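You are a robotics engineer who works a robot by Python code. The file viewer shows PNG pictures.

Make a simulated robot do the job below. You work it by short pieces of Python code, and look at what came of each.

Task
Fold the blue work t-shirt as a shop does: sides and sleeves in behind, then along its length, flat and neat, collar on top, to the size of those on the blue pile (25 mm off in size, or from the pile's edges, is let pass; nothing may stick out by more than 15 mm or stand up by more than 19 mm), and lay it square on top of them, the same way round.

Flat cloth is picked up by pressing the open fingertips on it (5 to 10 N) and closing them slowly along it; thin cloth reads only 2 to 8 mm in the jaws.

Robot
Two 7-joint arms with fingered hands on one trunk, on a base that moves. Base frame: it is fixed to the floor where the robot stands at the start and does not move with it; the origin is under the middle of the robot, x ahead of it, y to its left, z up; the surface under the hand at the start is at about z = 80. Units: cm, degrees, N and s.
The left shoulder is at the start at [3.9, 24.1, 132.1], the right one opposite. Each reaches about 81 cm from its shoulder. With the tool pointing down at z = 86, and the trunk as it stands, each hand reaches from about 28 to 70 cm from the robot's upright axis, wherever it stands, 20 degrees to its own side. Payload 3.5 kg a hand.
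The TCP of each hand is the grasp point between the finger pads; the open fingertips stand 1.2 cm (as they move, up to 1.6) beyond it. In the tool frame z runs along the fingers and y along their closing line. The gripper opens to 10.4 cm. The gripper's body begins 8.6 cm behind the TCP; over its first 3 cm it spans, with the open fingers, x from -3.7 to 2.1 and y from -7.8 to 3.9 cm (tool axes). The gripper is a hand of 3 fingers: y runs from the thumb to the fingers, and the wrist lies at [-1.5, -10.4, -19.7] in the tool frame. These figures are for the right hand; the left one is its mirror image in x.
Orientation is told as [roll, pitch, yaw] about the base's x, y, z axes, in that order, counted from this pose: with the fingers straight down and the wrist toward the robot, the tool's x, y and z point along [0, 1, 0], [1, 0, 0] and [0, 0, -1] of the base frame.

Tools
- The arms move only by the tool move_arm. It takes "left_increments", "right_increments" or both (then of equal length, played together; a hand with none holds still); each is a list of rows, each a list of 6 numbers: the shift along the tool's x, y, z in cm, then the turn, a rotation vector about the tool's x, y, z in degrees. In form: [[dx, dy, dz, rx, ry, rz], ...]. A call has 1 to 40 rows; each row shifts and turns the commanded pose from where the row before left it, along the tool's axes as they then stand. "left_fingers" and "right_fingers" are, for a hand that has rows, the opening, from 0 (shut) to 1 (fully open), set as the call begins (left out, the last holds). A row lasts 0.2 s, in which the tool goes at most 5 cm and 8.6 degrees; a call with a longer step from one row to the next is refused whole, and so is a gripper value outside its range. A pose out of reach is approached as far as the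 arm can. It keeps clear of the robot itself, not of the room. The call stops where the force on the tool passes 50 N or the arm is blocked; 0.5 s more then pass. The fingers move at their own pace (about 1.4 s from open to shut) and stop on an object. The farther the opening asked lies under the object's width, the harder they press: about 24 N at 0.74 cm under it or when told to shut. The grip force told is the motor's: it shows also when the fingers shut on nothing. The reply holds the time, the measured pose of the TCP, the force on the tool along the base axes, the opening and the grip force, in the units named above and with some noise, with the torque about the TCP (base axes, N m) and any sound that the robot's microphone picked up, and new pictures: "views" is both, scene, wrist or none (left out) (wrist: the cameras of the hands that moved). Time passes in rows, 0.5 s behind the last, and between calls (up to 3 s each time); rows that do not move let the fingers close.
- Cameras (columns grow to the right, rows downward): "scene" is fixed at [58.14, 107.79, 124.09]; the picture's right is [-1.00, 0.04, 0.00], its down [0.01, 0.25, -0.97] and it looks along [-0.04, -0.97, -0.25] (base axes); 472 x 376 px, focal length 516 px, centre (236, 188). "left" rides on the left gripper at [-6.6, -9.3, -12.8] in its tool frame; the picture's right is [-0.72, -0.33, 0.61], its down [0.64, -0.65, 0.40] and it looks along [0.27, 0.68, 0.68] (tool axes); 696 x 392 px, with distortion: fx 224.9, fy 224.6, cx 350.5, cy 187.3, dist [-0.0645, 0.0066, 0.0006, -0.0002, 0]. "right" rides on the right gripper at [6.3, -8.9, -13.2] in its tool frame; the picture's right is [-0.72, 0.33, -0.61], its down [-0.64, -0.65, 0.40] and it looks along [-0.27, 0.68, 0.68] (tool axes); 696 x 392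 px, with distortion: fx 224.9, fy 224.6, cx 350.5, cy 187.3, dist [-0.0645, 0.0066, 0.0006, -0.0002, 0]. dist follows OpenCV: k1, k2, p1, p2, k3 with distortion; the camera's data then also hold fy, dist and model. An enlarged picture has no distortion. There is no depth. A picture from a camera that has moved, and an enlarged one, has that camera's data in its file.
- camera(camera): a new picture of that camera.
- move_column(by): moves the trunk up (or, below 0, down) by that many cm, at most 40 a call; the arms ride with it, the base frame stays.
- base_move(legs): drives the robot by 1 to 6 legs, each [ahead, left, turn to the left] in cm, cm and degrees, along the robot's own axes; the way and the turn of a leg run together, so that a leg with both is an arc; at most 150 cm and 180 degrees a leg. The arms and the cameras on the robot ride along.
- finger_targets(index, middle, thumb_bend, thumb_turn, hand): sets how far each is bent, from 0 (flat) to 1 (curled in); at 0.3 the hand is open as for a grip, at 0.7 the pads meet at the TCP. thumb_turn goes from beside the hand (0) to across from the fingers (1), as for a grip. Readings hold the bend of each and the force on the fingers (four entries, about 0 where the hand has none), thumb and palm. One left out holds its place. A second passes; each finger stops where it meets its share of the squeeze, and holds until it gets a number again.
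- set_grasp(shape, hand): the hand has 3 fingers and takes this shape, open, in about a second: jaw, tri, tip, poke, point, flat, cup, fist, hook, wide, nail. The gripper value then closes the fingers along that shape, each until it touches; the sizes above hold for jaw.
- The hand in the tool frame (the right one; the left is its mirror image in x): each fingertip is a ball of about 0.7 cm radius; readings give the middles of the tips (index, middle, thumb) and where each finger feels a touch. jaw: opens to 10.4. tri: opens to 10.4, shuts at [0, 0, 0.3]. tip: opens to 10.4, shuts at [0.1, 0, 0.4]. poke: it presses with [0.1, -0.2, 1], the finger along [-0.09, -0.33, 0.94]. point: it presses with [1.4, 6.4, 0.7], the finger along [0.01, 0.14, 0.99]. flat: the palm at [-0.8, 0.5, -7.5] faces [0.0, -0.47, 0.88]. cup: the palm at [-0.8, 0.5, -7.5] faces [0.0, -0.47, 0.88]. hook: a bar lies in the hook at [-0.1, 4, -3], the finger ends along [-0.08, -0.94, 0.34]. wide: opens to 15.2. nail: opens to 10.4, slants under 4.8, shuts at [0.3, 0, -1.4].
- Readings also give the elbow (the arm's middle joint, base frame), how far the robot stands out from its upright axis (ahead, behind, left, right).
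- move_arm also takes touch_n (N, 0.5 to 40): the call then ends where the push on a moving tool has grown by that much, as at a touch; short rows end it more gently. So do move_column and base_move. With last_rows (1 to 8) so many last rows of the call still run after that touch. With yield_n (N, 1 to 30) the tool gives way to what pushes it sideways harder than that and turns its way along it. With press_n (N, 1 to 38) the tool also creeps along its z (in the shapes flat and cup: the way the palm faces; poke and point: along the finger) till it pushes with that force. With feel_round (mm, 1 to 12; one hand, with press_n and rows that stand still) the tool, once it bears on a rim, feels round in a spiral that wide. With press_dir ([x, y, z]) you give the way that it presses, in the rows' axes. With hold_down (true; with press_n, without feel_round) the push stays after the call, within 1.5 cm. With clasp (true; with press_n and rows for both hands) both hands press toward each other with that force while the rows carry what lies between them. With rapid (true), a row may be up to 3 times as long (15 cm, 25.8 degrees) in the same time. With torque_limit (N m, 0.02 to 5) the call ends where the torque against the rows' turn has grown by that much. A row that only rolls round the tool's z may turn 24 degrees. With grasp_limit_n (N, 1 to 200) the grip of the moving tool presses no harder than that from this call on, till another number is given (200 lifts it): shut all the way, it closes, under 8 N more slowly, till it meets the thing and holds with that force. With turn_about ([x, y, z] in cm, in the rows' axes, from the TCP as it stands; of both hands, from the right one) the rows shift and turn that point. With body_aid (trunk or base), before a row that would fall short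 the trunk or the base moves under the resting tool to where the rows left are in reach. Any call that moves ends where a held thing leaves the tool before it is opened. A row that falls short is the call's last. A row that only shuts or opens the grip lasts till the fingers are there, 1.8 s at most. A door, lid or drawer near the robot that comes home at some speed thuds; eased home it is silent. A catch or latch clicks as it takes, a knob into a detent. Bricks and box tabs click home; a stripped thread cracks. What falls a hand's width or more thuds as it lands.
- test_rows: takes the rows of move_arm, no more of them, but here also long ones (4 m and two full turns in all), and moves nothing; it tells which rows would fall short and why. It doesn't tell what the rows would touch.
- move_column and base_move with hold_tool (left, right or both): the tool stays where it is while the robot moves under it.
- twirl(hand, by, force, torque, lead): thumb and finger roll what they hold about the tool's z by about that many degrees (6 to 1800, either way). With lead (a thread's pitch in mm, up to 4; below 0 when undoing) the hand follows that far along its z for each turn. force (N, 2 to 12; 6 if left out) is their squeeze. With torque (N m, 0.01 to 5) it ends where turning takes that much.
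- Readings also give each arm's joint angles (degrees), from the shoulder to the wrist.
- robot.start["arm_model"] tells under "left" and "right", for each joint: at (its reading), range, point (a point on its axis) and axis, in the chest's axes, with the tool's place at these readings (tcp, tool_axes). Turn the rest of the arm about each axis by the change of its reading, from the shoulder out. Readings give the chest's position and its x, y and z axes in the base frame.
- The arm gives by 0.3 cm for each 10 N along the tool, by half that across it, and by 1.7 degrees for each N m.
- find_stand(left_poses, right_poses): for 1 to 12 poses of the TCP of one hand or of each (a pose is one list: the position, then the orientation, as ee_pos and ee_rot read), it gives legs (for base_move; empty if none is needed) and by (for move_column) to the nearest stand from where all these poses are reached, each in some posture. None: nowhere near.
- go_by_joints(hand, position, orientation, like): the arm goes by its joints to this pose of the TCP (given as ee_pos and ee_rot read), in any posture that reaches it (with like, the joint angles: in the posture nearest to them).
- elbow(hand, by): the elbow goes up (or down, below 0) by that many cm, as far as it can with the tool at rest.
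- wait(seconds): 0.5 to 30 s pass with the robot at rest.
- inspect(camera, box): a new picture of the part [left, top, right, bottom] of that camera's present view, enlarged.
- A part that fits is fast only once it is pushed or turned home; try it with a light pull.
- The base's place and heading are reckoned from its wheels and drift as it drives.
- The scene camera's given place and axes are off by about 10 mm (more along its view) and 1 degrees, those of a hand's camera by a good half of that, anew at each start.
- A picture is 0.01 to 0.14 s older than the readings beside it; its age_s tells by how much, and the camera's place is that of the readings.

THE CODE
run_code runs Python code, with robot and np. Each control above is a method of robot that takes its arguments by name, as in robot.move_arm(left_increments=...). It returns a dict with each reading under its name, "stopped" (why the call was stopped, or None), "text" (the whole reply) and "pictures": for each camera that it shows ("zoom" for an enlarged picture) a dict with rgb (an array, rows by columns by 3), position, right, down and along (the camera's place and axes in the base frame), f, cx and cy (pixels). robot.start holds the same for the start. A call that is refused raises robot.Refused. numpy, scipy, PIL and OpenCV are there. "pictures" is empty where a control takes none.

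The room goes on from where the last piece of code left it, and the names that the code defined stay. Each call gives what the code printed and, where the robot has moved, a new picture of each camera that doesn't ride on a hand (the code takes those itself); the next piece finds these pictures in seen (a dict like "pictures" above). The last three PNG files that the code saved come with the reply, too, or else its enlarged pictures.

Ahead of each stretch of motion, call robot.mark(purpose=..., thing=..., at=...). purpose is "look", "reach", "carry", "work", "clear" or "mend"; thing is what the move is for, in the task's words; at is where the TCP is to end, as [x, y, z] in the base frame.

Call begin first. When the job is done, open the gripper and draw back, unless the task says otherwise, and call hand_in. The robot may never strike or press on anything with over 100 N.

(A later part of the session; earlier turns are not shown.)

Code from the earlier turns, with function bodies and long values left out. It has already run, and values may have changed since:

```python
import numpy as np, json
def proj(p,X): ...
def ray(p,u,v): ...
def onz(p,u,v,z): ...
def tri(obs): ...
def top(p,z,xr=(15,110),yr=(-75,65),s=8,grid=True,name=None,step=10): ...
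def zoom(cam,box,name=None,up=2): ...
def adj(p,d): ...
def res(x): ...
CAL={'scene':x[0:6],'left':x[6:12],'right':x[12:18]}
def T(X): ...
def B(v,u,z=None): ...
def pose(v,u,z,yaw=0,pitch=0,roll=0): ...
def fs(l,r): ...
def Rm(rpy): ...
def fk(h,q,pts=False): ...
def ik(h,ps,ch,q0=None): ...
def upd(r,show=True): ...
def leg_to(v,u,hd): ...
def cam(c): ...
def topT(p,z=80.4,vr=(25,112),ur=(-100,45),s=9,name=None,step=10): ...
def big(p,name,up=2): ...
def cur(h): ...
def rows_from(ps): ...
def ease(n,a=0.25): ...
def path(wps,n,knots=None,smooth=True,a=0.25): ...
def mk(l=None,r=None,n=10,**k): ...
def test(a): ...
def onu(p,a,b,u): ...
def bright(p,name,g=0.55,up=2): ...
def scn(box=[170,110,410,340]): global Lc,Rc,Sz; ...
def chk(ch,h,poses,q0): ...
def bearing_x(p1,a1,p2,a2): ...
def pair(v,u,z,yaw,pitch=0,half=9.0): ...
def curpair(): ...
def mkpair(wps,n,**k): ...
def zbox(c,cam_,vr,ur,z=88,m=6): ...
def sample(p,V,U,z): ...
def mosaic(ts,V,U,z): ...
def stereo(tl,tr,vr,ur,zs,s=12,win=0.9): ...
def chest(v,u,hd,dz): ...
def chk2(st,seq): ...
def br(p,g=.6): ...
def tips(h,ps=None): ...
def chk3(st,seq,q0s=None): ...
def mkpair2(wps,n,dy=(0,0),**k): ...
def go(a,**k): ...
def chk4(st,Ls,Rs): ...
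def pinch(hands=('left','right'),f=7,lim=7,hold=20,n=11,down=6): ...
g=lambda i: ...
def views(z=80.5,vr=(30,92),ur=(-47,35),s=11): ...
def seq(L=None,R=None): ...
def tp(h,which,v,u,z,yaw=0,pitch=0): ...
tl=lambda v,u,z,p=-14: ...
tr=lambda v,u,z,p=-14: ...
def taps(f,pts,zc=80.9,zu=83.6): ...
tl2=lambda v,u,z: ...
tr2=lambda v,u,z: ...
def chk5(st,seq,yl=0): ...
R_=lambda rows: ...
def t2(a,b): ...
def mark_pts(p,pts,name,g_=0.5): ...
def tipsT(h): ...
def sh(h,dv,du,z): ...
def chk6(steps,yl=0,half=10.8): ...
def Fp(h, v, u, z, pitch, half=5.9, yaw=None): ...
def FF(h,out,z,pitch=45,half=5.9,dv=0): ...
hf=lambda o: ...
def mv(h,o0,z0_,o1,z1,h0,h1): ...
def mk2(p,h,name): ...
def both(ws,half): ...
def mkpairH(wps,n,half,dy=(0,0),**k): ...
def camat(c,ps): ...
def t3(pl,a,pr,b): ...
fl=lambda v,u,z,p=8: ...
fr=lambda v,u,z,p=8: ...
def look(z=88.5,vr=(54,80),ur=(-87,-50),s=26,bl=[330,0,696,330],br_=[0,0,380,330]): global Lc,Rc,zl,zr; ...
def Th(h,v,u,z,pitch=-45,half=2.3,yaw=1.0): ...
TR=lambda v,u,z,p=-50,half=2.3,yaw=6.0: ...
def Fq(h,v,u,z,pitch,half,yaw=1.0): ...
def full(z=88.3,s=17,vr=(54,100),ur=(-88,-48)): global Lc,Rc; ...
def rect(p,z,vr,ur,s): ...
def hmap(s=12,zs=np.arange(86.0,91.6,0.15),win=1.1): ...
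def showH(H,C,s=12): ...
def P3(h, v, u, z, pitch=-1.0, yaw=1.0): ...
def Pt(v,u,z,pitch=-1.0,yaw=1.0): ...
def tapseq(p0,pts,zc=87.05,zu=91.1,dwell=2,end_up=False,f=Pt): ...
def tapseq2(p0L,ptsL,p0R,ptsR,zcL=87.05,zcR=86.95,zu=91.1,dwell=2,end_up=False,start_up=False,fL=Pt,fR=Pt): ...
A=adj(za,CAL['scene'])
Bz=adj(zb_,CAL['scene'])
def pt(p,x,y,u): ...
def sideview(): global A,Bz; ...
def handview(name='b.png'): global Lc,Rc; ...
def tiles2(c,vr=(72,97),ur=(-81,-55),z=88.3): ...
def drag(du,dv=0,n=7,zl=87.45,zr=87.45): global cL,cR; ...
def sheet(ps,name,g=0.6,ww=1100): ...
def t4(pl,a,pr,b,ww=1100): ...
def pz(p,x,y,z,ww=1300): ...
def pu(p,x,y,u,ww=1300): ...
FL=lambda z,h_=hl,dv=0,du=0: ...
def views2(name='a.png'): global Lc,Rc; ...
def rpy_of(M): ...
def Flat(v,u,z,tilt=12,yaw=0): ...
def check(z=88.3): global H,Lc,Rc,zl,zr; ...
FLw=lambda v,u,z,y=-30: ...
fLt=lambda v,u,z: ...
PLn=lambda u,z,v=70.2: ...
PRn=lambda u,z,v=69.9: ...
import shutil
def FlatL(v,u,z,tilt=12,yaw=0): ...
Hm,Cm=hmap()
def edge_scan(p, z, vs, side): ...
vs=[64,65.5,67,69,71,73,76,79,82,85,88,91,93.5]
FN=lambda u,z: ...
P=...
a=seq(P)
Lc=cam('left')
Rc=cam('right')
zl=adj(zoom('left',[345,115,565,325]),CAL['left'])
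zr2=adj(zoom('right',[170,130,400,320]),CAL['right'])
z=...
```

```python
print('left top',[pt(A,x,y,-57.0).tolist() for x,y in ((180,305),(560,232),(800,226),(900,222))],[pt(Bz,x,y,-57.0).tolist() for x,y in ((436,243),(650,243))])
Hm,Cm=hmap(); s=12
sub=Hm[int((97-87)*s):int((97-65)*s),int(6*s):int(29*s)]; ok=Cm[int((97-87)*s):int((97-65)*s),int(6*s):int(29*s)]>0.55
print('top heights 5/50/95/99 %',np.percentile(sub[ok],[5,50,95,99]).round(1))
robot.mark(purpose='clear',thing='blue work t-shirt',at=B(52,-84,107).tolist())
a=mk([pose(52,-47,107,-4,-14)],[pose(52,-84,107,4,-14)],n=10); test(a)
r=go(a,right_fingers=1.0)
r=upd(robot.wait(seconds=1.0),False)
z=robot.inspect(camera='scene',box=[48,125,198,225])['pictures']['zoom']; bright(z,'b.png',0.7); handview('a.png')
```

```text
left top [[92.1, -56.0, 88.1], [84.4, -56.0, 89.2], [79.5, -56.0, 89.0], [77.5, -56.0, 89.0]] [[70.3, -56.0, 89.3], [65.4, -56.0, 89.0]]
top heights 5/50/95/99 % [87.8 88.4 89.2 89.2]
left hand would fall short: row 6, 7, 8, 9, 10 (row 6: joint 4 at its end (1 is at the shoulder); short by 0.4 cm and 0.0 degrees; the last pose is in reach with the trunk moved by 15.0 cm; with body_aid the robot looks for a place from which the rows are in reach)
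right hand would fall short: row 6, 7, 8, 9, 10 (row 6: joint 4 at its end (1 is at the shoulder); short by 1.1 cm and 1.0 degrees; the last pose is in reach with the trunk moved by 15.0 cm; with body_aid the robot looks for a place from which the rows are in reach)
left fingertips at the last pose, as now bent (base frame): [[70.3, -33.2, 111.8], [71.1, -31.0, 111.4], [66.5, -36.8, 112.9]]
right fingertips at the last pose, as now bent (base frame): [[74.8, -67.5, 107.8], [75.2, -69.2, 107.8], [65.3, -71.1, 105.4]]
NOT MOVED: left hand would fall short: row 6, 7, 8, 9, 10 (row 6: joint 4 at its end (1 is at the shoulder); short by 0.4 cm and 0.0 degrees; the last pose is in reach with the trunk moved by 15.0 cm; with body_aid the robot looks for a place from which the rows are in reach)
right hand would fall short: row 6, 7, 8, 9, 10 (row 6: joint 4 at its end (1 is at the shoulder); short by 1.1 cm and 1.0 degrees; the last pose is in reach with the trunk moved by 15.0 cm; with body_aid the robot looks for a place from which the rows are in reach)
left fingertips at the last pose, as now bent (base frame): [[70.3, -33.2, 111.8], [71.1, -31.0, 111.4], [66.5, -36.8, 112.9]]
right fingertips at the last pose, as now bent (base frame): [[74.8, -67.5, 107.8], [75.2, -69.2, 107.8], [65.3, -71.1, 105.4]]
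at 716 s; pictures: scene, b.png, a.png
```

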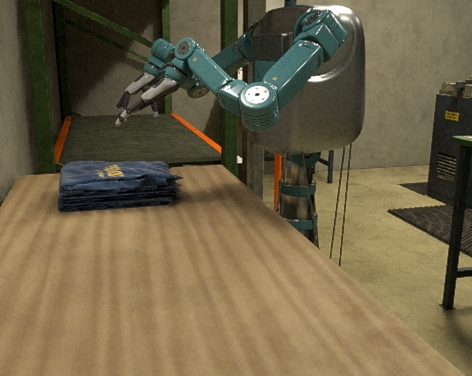

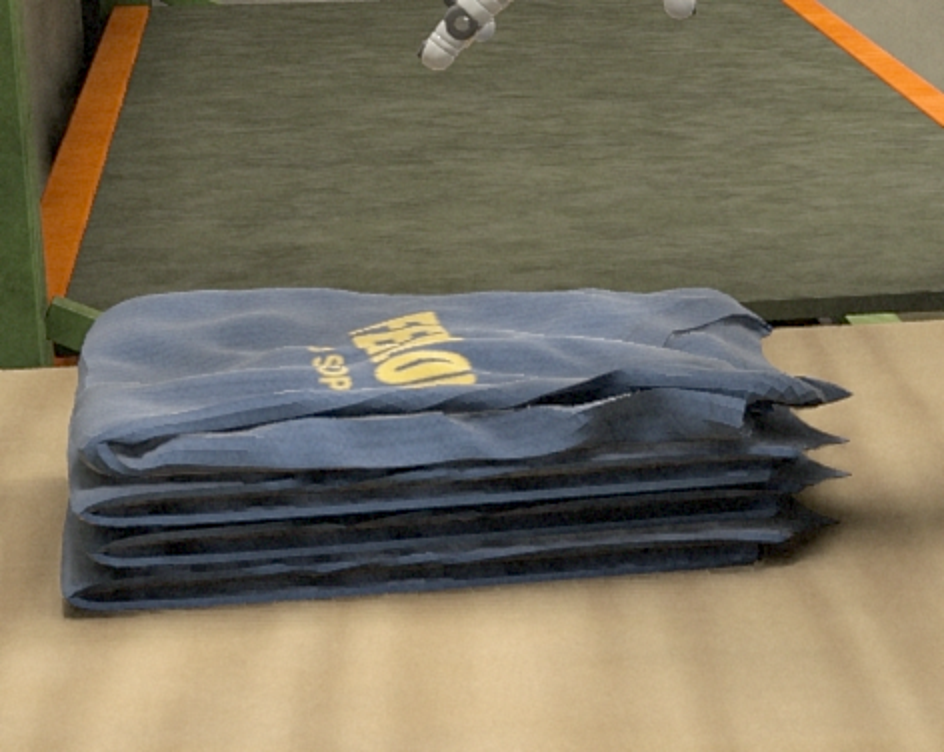

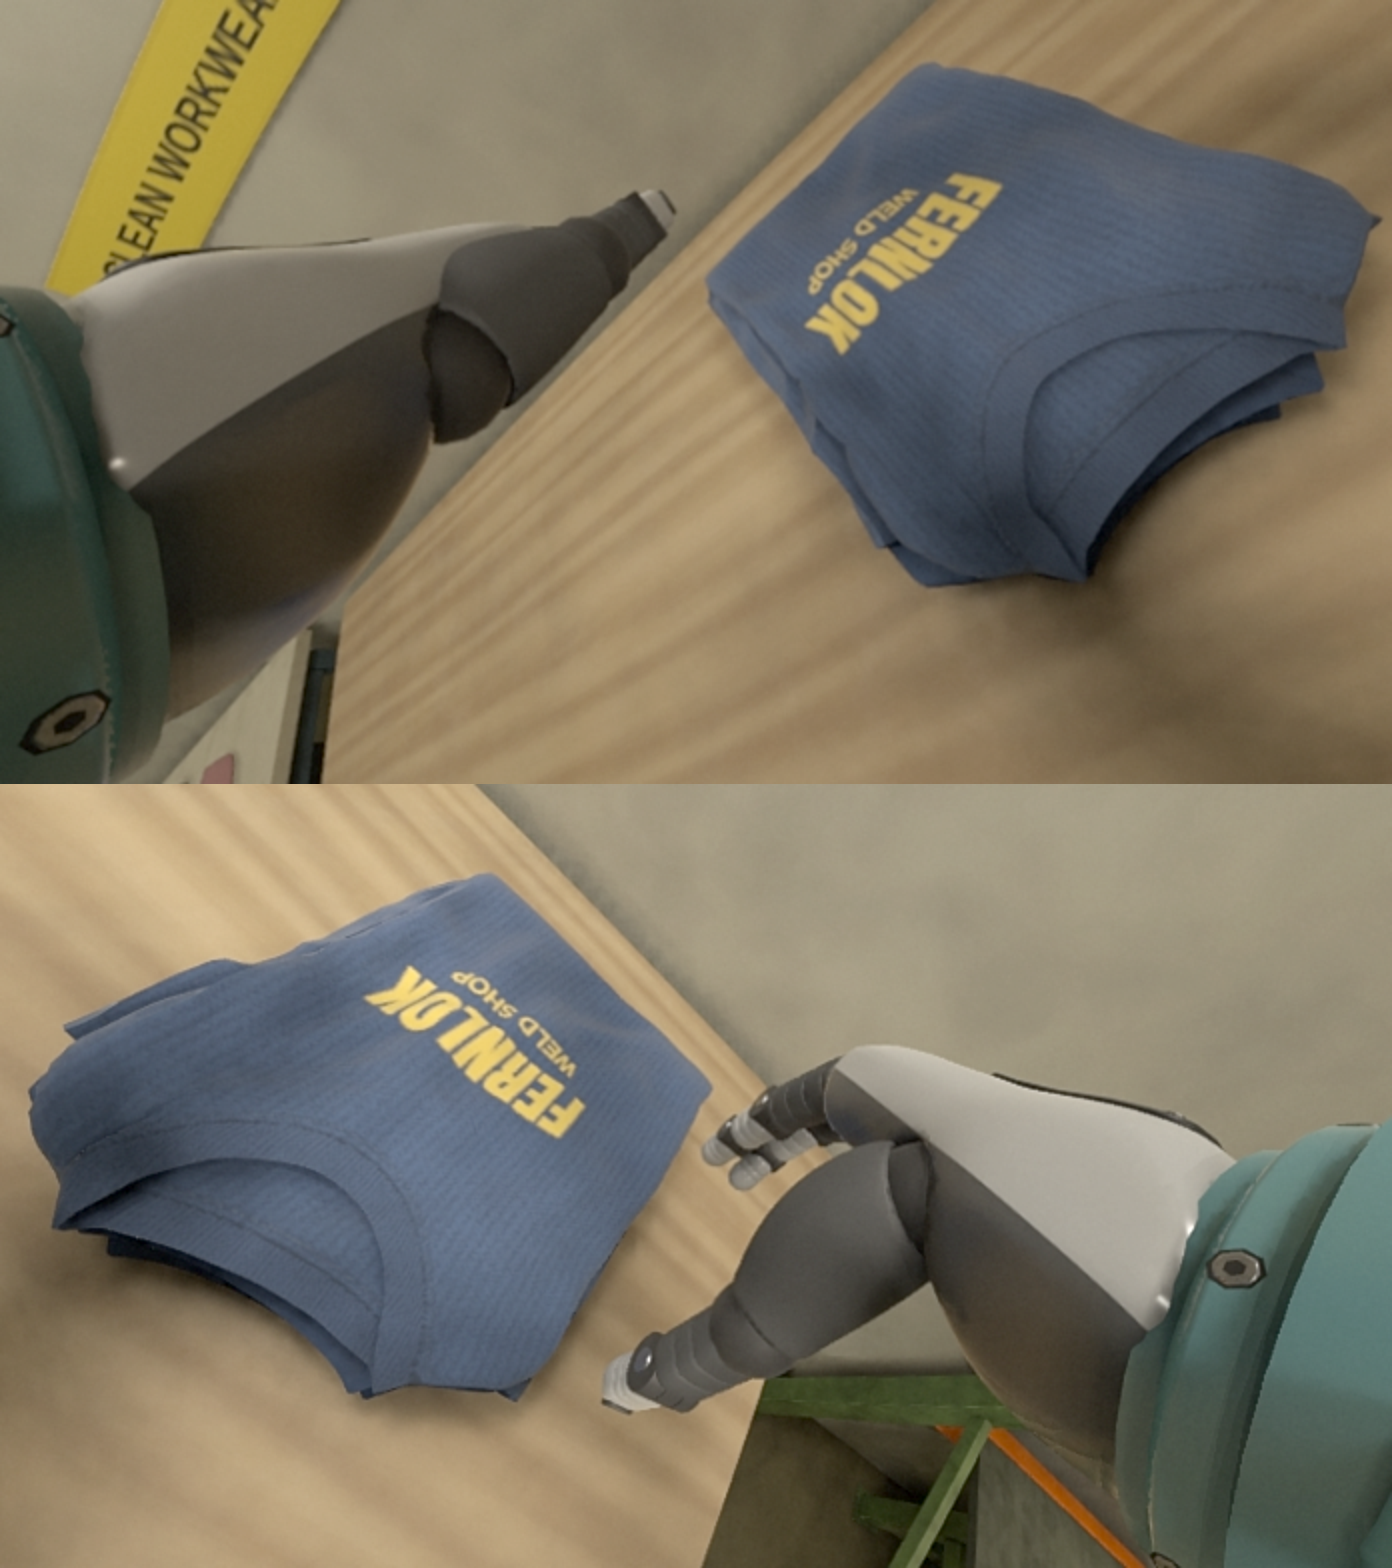

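```python
robot.mark(purpose='clear',thing='blue work t-shirt',at=B(58,-83,108).tolist())
r=upd(robot.move_column(by=9))
a=mk([pose(58,-50,108,-2,-4)],[pose(58,-83,108,2,-4)],n=7); test(a)
r=go(a,right_fingers=1.0)
z=robot.inspect(camera='scene',box=[48,125,198,225])['pictures']['zoom']; bright(z,'b.png',0.7); handview('a.png')
print(tips('left'),tips('right'))
```

```text
t 717.4 stopped None base [33.95, -59.01, 15.2] [ 19.3 -65.3] chest z 137.82
left [ 67.12 -53.98 111.92] rpy [-0.1  2.  -2. ] F [-0.3, 0.2, -0.7] w 0.0 gf 0.0 ff [0.0, 0.0, 0.0, 0.1, 0.0, 0.0] q [41.7, 15.8, -38.4, 110.8, 17.6, -102.8, 40.0]
right [ 69.02 -81.04 111.89] rpy [0.  4.1 1.3] F [-0.8, 0.5, -0.4] w 8.92 gf 0.1 ff [0.1, 0.1, 0.1, 0.0, 0.1, 0.0] q [43.0, 25.6, -35.8, 110.1, 25.9, -100.6, 41.1]
every row is in reach
left fingertips at the last pose, as now bent (base frame): [[77.4, -34.4, 111.2], [78.0, -32.1, 110.7], [74.0, -38.0, 113.1]]
right fingertips at the last pose, as now bent (base frame): [[80.6, -65.3, 108.1], [80.9, -66.9, 108.1], [70.7, -68.6, 107.4]]
t 719.2 stopped None base [33.95, -59.01, 15.2] [ 19.3 -65.3] chest z 137.83
left [ 57.99 -50.09 108.1 ] rpy [ 0.2 -4.1 -2.1] F [0.1, 0.2, -0.3] w 0.0 gf 0.1 ff [0.0, 0.1, 0.0, 0.0, 0.0, 0.1] q [22.1, 29.2, -39.0, 134.8, 9.2, -98.5, 45.5]
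right [ 57.98 -82.97 108.2 ] rpy [ 0.1 -4.   1.7] F [-0.4, -0.4, 0.2] w 9.69 gf 0.2 ff [0.0, 0.0, 0.0, 0.1, 0.1, 0.1] q [19.9, 38.1, -36.4, 138.6, 13.4, -96.4, 50.9]
[[ 67.4 -51.6 111.4]
 [ 68.5 -49.5 110.7]
 [ 63.1 -54.2 113.2]] [[ 63.7 -82.2 108.4]
 [ 63.9 -83.9 108.1]
 [ 52.1 -83.1 107.6]]
at 721 s; pictures: scene, b.png, a.png
```

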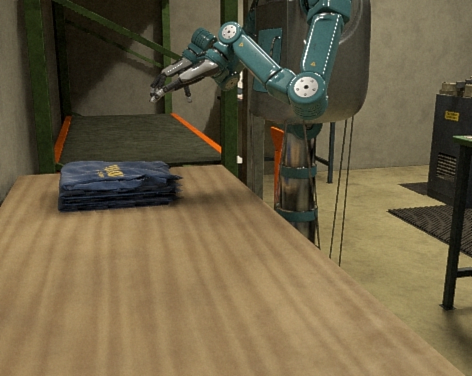

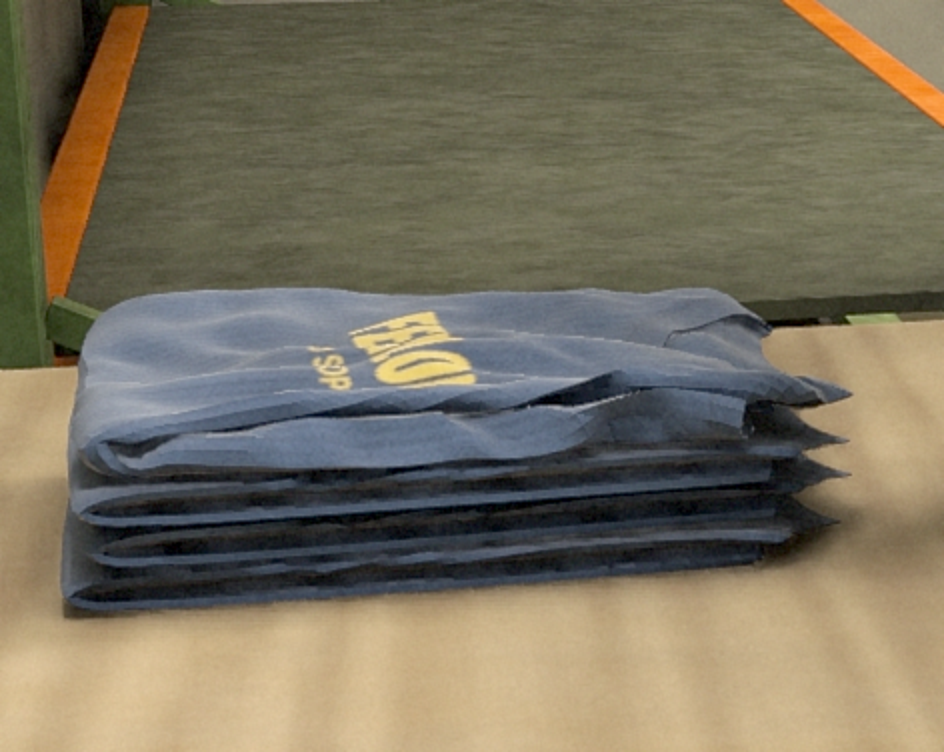

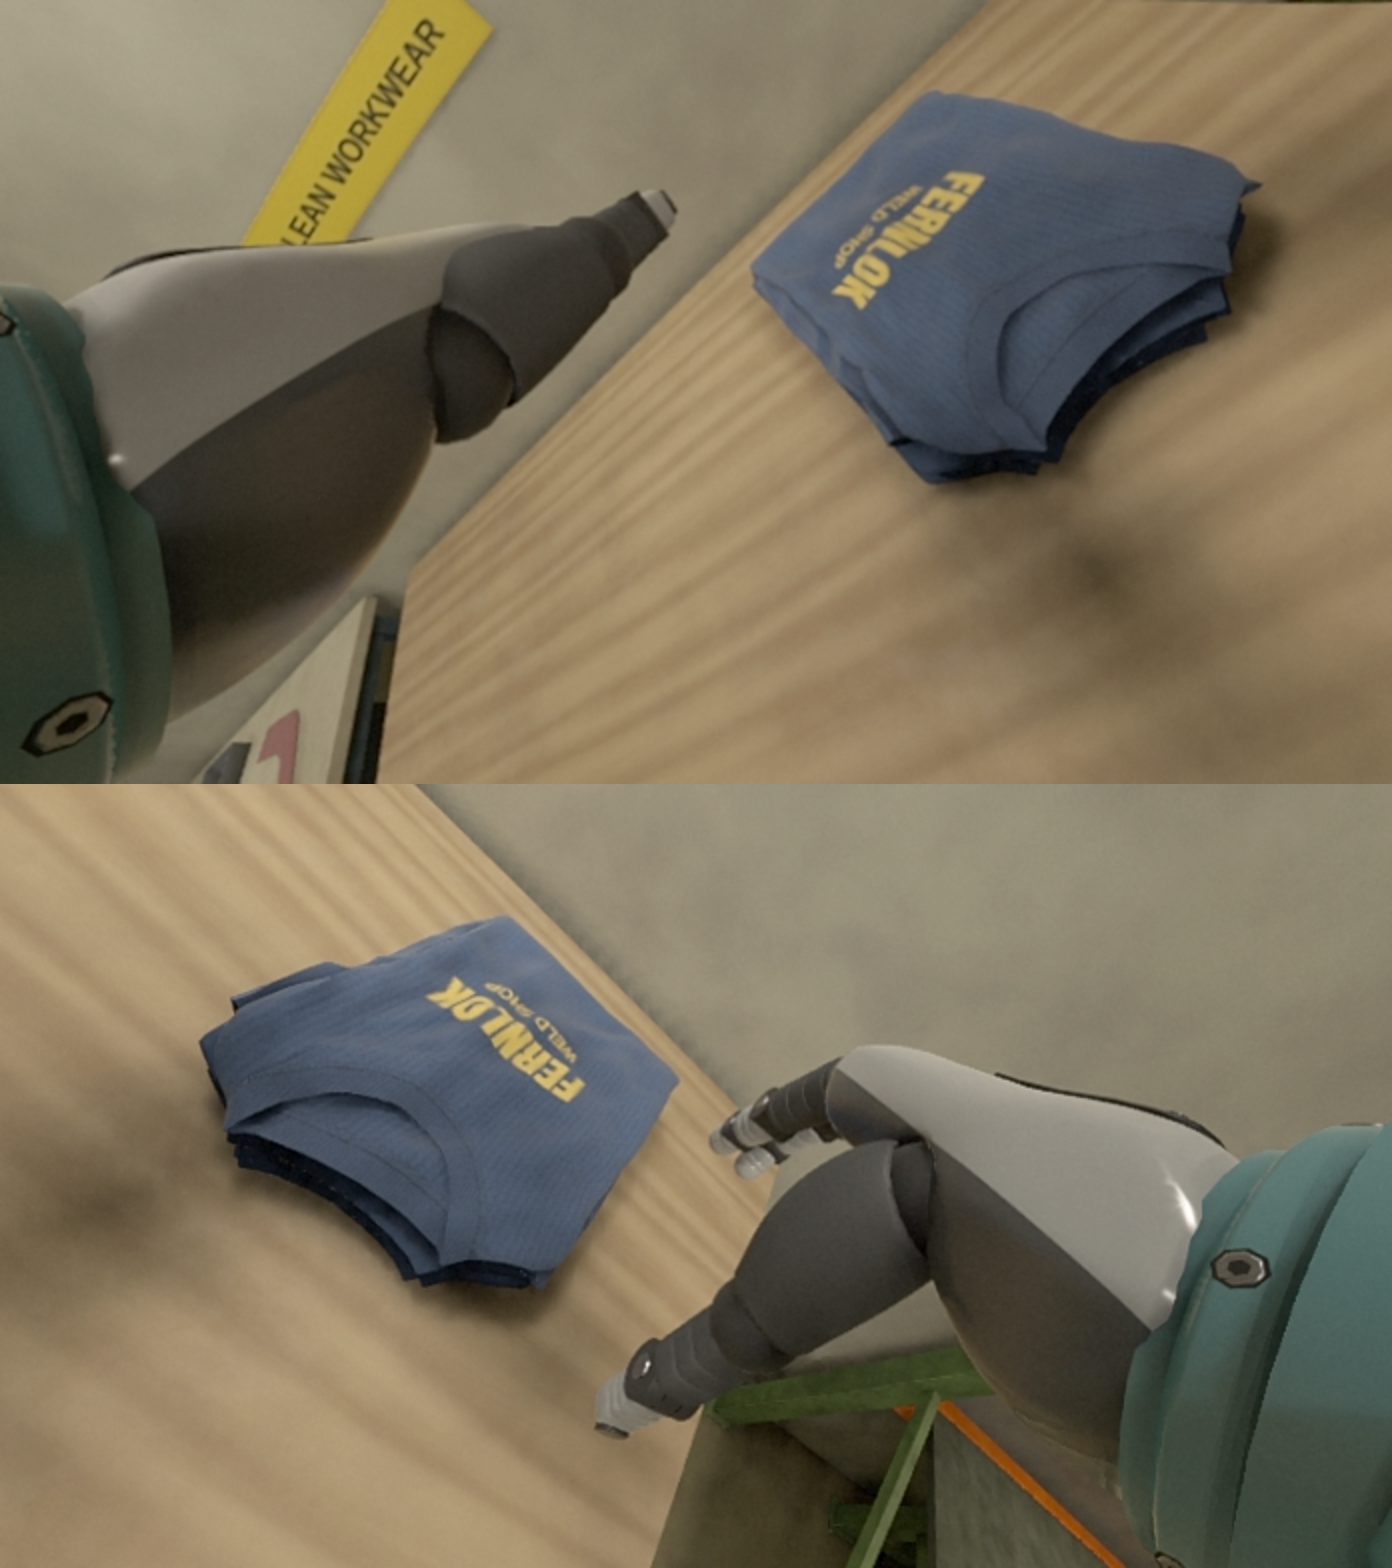

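Request:
hand_in()

```text
Handed in.
```

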